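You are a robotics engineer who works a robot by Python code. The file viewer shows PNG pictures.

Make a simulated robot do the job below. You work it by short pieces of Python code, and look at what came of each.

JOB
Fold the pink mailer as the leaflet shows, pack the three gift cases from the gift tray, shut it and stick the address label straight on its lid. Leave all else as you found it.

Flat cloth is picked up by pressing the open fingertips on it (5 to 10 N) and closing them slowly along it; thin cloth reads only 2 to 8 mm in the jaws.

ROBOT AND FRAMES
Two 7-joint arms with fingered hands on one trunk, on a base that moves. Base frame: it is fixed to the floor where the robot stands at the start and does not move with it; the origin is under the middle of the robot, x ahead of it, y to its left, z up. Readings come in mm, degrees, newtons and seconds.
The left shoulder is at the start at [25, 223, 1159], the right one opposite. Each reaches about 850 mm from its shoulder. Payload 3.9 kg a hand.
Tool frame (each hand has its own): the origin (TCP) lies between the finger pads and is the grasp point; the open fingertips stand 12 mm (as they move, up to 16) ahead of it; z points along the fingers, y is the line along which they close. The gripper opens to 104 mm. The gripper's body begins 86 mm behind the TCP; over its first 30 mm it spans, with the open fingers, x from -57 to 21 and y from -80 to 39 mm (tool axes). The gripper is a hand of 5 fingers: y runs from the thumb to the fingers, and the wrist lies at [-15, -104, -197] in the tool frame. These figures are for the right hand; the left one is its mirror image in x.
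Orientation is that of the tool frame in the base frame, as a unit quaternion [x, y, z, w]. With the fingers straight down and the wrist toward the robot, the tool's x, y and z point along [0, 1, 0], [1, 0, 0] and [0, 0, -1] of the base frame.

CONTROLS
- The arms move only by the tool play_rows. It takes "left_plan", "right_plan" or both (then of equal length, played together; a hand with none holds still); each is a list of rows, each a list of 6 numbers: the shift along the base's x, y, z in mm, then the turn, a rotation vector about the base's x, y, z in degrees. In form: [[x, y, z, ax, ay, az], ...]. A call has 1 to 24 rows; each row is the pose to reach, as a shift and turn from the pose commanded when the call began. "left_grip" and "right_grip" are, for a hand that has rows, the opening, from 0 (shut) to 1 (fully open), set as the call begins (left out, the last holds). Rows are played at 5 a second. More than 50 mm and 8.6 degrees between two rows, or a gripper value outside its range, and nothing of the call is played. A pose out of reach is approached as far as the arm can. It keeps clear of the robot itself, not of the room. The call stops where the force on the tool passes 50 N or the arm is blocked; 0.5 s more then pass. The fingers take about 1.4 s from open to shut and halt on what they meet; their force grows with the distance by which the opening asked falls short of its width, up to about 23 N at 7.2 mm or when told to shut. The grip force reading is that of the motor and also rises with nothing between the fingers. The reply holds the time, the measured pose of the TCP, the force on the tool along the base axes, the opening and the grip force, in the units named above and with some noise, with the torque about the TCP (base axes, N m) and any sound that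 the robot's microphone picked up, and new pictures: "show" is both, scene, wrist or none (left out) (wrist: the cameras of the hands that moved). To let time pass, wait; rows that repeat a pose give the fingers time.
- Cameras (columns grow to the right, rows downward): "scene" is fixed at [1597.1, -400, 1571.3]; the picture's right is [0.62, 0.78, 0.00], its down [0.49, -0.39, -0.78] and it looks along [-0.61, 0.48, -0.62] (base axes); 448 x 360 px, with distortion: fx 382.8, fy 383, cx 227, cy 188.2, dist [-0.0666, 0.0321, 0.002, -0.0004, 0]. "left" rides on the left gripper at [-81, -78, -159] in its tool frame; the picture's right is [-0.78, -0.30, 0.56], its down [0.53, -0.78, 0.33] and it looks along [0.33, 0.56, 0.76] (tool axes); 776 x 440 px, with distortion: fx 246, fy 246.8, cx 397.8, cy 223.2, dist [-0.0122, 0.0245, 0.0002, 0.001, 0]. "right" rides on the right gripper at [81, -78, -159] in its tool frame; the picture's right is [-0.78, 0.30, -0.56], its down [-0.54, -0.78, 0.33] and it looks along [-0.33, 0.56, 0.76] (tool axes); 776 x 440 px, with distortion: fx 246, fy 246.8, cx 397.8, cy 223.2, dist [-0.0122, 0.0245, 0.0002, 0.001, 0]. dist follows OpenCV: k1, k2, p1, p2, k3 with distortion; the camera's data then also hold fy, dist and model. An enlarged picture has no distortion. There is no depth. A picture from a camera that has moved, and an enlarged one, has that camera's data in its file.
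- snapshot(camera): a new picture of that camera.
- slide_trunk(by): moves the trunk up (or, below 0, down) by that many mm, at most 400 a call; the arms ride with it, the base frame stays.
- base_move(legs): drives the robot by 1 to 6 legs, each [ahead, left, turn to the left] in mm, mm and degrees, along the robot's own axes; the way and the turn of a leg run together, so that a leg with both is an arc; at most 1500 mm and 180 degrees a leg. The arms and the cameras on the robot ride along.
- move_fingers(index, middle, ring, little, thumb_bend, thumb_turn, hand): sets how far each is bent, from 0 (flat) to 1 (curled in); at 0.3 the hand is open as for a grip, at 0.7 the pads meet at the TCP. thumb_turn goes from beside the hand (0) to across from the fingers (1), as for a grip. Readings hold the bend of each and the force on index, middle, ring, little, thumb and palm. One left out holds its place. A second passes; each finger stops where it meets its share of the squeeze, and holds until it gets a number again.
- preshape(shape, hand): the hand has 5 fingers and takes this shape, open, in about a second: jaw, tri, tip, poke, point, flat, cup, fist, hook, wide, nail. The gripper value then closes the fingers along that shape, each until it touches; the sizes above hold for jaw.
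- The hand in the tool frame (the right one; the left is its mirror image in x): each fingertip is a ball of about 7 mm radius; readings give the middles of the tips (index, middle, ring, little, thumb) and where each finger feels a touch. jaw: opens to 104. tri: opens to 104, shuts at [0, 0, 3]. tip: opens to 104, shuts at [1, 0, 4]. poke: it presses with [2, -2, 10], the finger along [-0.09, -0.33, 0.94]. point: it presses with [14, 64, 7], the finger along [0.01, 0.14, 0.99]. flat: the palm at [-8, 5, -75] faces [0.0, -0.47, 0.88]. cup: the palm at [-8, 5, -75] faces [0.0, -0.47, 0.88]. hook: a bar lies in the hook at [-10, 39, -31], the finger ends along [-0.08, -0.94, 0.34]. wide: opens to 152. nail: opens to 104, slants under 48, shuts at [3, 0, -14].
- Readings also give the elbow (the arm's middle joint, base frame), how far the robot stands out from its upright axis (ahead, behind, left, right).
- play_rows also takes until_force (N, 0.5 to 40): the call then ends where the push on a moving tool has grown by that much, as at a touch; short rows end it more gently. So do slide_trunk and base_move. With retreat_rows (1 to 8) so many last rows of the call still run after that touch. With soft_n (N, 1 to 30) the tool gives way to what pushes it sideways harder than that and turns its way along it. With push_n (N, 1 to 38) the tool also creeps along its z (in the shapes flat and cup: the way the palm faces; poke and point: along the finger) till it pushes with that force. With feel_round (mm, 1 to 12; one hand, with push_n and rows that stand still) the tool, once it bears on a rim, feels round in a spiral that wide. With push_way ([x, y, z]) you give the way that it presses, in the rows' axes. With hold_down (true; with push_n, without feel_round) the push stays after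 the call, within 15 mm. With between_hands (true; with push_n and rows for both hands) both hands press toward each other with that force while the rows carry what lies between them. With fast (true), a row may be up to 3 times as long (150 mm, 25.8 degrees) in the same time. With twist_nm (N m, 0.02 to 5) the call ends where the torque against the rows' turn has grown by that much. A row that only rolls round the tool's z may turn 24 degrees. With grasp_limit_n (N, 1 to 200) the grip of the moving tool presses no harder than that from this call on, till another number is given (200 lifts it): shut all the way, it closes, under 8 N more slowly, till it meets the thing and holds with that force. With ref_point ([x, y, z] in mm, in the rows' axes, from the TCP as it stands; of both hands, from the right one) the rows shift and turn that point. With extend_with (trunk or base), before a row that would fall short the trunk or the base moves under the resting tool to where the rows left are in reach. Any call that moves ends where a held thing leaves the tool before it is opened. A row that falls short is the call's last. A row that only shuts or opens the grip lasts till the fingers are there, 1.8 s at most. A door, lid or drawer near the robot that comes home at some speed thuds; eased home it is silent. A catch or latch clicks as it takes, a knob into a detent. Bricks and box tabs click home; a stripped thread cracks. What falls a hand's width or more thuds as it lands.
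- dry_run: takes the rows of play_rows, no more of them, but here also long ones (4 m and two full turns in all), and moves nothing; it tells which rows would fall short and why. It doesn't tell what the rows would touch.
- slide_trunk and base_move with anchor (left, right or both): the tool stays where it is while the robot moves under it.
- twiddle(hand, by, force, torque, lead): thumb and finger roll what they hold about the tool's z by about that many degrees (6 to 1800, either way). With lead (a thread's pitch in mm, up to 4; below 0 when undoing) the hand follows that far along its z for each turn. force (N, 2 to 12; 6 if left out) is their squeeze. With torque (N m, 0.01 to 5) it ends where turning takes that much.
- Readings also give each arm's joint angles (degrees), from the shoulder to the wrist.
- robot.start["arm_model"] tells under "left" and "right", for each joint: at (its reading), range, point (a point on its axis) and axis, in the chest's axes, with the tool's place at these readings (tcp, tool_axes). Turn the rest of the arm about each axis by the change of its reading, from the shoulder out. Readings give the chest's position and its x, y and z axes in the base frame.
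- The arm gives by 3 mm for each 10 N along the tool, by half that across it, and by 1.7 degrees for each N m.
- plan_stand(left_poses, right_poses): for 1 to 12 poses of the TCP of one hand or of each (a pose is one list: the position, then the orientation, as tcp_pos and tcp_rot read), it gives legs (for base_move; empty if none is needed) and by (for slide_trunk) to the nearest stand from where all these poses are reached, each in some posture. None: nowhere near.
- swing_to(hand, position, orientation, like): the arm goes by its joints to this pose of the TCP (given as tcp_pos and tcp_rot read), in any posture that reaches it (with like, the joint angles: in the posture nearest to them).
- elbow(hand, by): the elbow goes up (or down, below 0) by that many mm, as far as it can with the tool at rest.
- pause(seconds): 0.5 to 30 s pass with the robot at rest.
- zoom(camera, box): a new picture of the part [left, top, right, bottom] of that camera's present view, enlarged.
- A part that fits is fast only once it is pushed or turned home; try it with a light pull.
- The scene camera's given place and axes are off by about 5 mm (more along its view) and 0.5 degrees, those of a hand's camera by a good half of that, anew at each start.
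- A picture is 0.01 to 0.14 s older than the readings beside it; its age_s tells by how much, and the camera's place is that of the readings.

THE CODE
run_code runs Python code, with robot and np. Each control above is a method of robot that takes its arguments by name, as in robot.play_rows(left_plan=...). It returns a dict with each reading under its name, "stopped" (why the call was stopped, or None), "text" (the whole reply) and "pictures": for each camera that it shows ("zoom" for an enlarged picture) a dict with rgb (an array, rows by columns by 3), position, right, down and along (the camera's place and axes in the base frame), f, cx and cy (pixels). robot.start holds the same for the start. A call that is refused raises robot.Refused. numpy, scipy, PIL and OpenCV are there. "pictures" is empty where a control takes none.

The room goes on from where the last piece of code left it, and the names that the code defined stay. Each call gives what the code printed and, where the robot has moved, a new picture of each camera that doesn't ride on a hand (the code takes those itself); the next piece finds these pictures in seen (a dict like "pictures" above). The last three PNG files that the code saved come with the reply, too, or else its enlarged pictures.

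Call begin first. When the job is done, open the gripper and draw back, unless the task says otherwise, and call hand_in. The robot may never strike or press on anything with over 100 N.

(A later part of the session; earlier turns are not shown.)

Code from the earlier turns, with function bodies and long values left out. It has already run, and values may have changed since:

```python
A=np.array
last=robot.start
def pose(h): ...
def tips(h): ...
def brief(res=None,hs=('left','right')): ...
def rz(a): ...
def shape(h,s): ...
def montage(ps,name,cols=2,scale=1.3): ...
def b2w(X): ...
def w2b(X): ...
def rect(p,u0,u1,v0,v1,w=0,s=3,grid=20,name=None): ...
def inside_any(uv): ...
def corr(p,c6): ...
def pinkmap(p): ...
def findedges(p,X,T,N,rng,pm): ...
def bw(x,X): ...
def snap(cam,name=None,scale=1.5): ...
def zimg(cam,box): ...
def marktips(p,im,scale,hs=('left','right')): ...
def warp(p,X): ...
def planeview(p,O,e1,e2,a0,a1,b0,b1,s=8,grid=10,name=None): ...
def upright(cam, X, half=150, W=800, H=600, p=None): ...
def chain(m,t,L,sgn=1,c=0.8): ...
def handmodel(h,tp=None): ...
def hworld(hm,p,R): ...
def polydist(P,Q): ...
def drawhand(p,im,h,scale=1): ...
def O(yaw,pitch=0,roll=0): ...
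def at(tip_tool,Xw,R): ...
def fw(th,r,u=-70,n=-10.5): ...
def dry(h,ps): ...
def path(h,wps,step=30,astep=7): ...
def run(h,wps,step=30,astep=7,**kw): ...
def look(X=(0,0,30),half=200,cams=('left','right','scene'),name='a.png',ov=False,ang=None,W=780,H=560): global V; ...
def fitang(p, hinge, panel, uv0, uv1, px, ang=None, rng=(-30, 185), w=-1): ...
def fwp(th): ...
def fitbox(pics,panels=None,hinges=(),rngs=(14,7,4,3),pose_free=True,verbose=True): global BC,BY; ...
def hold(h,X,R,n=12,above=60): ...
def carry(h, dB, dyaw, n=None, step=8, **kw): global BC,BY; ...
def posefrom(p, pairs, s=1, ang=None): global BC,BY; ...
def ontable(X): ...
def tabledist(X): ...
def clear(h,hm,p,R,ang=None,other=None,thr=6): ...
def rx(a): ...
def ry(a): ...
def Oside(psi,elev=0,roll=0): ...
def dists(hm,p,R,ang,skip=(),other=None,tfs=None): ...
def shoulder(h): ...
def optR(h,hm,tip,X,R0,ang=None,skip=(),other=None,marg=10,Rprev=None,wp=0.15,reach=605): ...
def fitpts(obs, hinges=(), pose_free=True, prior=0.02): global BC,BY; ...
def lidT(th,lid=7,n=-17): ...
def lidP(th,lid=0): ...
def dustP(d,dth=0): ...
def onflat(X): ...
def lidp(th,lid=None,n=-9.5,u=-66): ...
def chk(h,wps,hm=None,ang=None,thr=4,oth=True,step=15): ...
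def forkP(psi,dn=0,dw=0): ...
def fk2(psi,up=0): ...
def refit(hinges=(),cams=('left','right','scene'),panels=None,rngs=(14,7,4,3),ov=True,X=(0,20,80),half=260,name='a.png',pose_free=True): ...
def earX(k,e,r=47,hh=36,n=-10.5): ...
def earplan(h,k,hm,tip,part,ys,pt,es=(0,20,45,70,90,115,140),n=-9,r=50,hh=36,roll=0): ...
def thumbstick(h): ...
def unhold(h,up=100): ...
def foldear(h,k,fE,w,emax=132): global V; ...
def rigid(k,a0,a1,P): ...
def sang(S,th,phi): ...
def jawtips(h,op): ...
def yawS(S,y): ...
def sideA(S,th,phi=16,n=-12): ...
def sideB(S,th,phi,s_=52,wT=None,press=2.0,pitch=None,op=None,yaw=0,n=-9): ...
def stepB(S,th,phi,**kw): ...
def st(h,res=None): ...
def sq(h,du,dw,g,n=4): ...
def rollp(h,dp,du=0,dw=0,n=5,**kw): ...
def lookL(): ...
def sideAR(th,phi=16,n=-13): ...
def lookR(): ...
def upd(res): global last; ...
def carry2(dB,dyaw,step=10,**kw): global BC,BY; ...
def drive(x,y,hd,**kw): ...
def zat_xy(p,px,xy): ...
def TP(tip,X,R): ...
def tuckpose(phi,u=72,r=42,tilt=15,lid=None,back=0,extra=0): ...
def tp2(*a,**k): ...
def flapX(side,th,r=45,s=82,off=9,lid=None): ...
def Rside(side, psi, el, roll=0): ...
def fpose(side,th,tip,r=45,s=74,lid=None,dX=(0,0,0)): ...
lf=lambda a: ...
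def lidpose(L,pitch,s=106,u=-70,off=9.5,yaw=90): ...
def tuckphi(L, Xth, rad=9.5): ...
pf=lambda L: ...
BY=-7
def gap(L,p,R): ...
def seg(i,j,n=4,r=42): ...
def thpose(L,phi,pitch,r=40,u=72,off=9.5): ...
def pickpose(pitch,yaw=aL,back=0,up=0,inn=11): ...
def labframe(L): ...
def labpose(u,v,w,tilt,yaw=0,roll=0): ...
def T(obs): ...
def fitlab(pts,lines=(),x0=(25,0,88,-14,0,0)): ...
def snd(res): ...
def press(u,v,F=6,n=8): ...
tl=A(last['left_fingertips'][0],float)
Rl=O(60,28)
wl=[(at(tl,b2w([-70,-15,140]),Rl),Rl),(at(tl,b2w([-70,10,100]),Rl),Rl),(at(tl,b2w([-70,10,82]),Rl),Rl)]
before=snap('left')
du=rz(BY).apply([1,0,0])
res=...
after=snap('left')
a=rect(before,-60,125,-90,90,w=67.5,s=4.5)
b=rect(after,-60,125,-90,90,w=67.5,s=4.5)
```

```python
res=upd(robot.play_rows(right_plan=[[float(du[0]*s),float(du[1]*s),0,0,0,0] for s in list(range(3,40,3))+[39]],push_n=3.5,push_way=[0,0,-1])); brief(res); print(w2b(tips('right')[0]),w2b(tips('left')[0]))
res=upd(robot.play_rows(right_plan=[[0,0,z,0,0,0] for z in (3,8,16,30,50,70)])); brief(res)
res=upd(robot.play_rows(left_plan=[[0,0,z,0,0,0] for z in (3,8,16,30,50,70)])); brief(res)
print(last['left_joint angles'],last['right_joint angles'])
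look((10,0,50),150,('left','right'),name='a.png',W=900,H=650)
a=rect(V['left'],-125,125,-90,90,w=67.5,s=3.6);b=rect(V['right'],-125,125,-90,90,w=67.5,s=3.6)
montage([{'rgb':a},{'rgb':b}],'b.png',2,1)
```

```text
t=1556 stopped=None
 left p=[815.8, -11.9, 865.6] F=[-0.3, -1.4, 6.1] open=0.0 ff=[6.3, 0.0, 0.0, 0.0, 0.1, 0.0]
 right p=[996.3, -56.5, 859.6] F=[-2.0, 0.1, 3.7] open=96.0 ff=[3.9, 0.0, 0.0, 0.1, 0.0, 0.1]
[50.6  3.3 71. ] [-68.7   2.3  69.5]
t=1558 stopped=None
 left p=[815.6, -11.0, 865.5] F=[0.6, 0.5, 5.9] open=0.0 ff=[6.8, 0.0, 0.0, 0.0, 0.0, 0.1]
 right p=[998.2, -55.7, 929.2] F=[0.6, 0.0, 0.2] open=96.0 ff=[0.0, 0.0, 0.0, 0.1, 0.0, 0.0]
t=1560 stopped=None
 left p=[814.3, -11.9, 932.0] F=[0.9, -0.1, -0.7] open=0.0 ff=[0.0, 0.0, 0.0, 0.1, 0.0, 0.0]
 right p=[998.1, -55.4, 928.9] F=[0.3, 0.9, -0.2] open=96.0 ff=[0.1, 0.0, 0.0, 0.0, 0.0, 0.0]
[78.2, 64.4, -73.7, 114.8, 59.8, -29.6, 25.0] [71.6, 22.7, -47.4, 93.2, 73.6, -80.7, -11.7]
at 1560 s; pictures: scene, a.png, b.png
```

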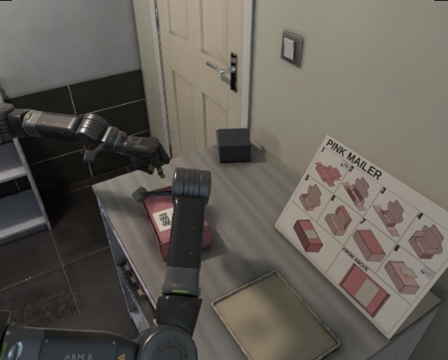

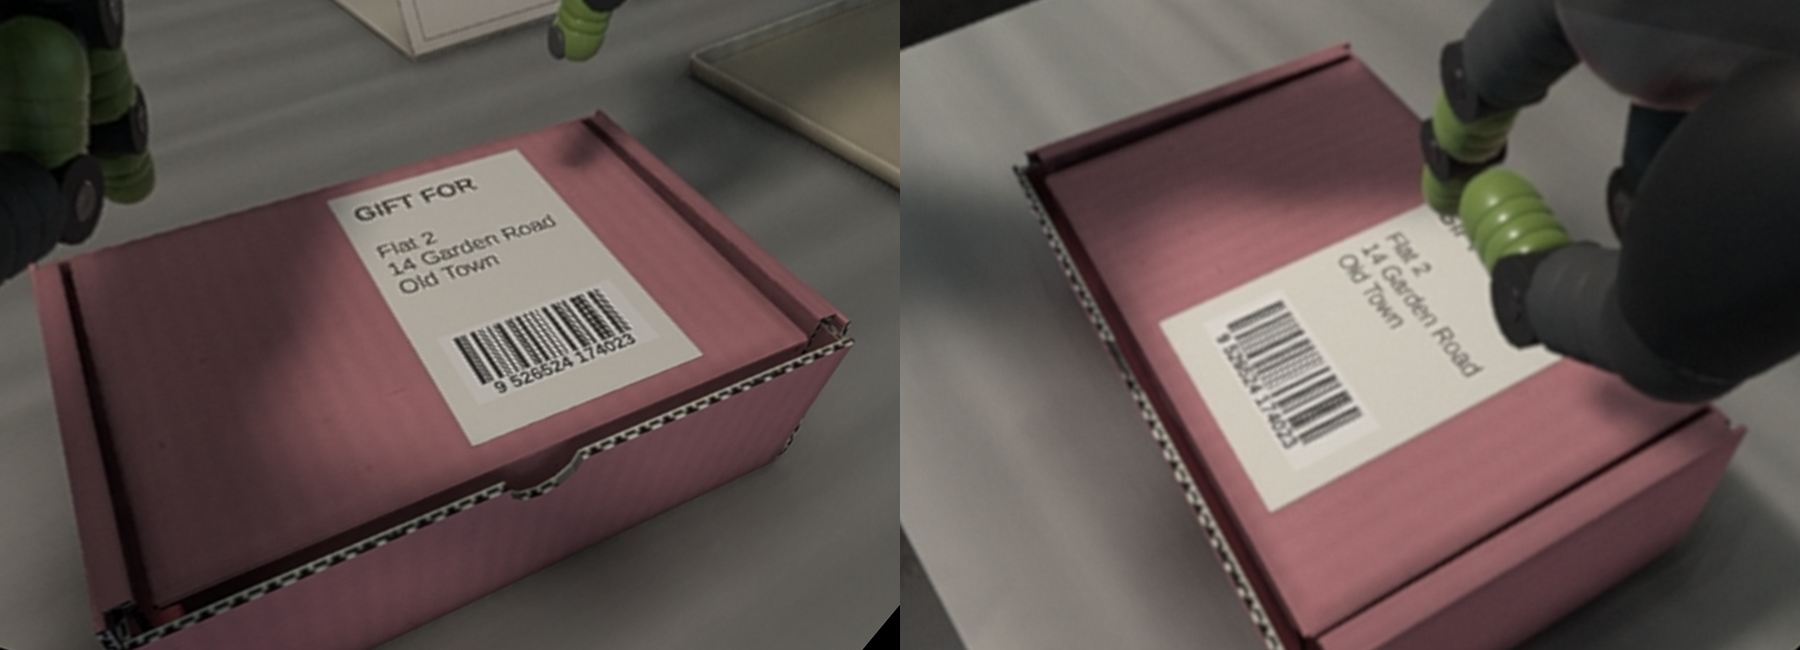

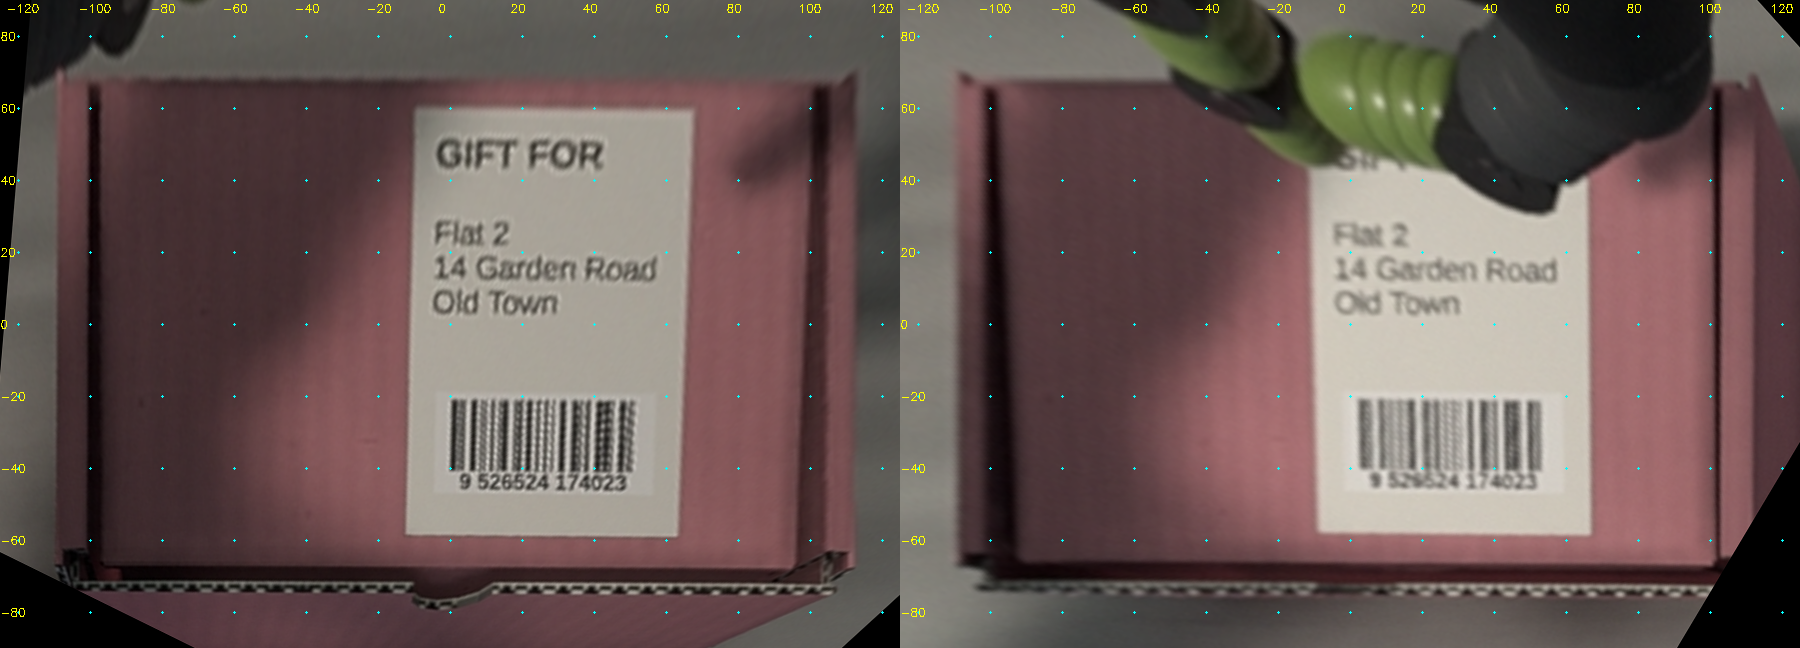

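```python
pl0,Rl0=pose('left'); pr0,Rr0=pose('right')
WL=[(pl0+rz(BY).apply([-40,-10,50]),Rl0),(pl0+rz(BY).apply([-130,-30,100]),O(70,40))]
WR=[(pr0+rz(BY).apply([60,0,50]),O(160,15)),(pr0+rz(BY).apply([200,-40,110]),O(130,35))]
chk('left',WL,thr=10); chk('right',WR,thr=10)
```

```text
every row is in reach
every row is in reach
at 1560 s; pictures: scene
```

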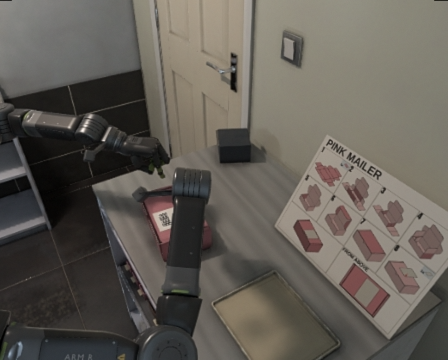

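```python
res=run('left',WL,step=25,astep=5); brief(res,('left',))
res=run('right',WR,step=25,astep=5); brief(res,('right',))
shape('left','jaw'); shape('right','jaw')
res=upd(robot.play_rows(left_plan=[[0]*6]*3,right_plan=[[0]*6]*3,left_grip=1,right_grip=1))
res=upd(robot.pause(seconds=15)); brief(res); snd(res)
look((0,0,40),170,('left','right','scene'),name='a.png',W=900,H=650)
s0=robot.start['pictures']['scene']; s1=snap('scene')
montage([{'rgb':s0['rgb']},{'rgb':s1['rgb']}],'b.png',2,2)
```

```text
t=1562 stopped=None
 left p=[680.0, -10.9, 1032.0] F=[-0.4, 0.5, -1.2] open=0.0 ff=[0.0, 0.1, 0.1, 0.1, 0.1, 0.0]
t=1565 stopped=None
 right p=[1183.0, -144.7, 1039.3] F=[0.6, 0.0, -0.4] open=96.0 ff=[0.1, 0.1, 0.0, 0.1, 0.1, 0.0]
t=1584 stopped=None
 left p=[680.7, -9.8, 1032.3] F=[0.5, 0.1, 0.3] open=96.1 ff=[0.1, 0.0, 0.0, 0.0, 0.0, 0.0]
 right p=[1183.4, -144.6, 1039.0] F=[0.0, -0.5, 0.1] open=98.9 ff=[0.0, 0.0, 0.0, 0.0, 0.0, 0.0]
at 1587 s; pictures: scene, a.png, b.png
```

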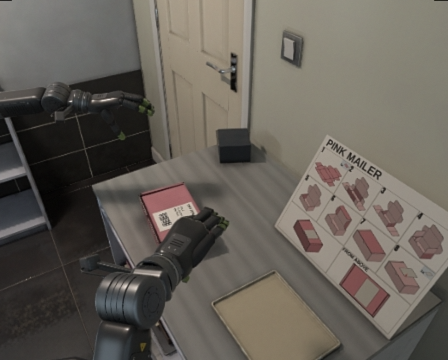

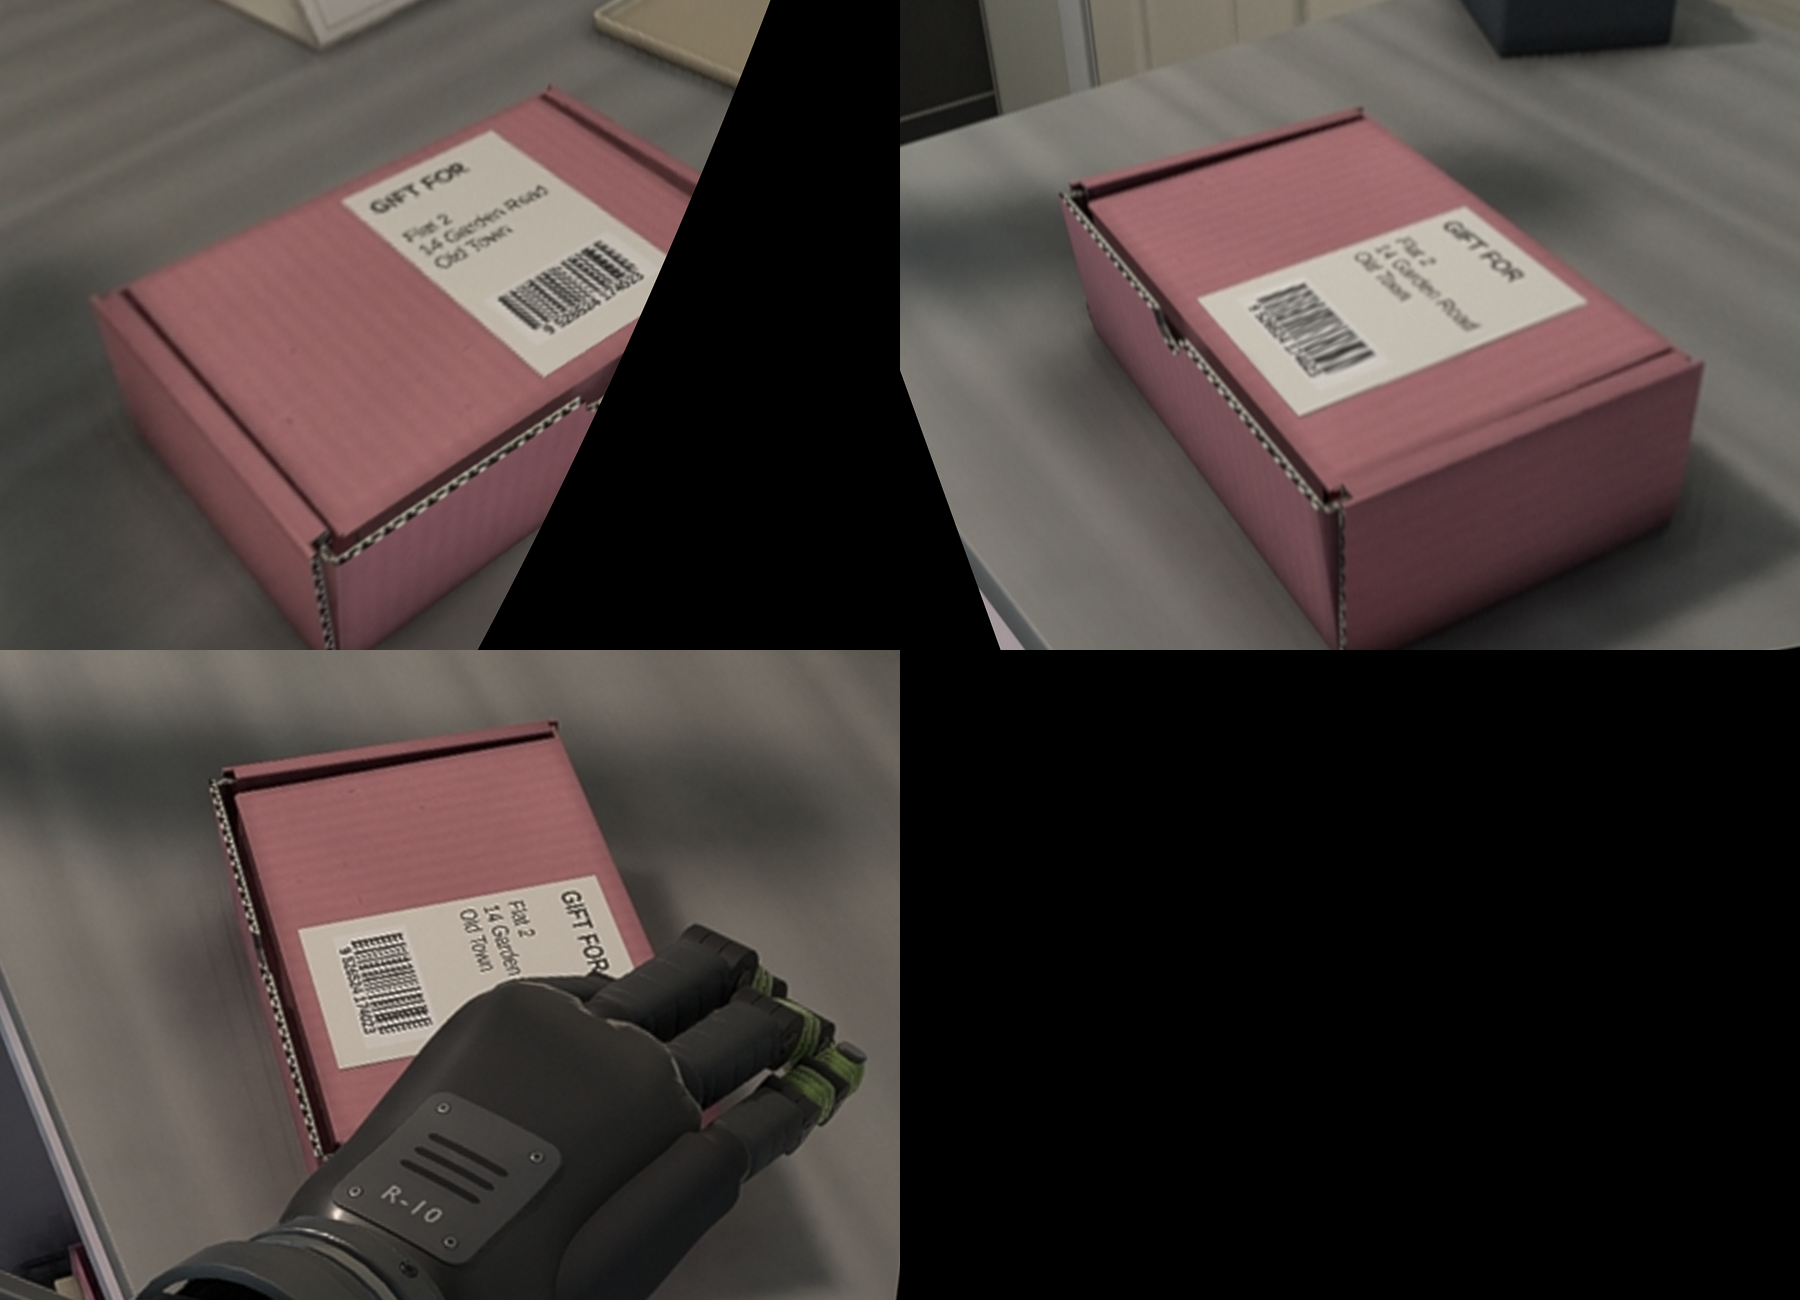

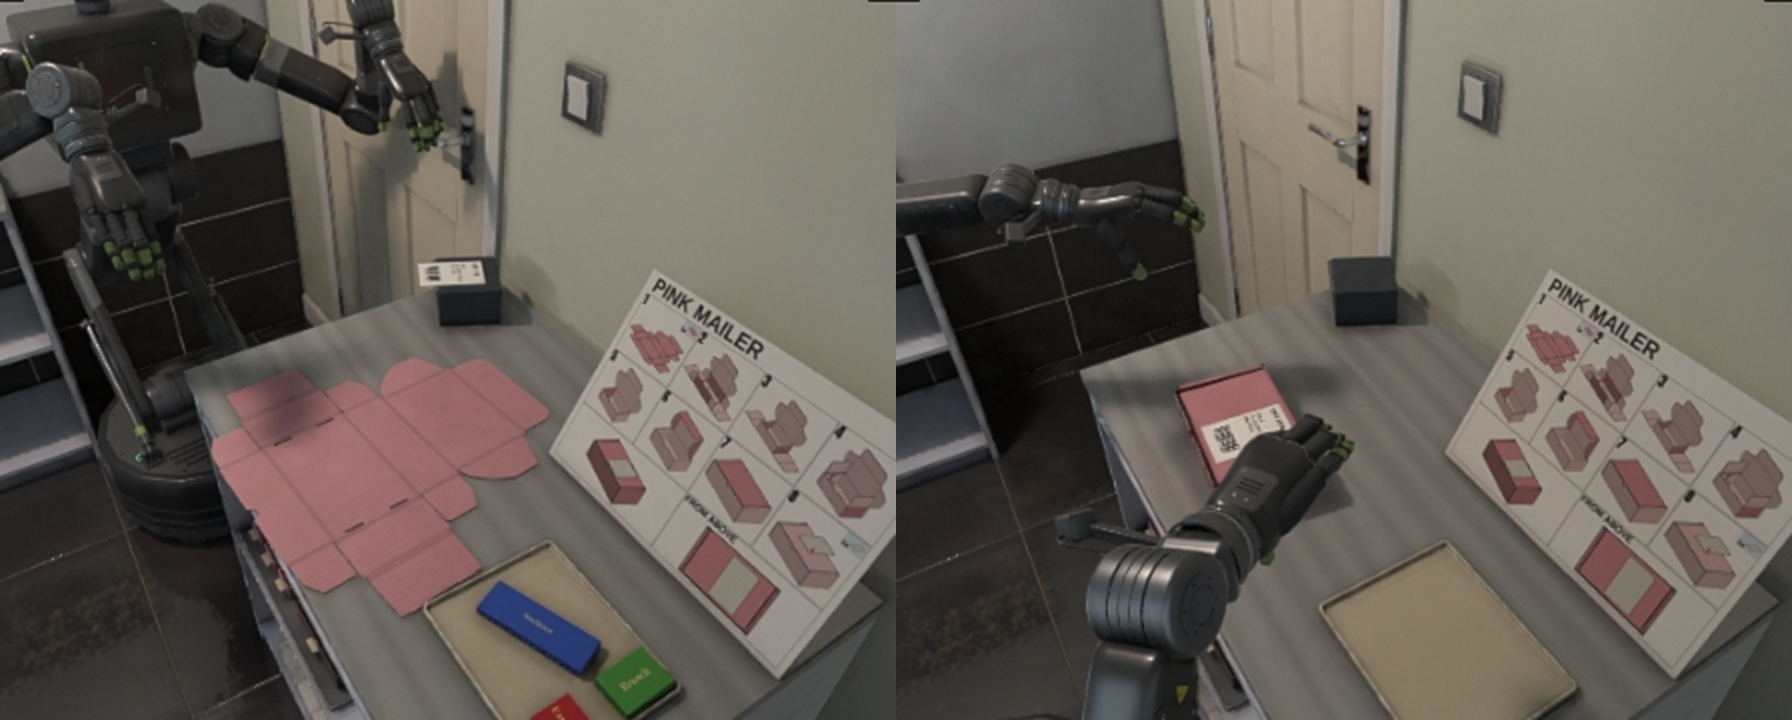

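Request:
hand_in()

```text
Handed in.
```

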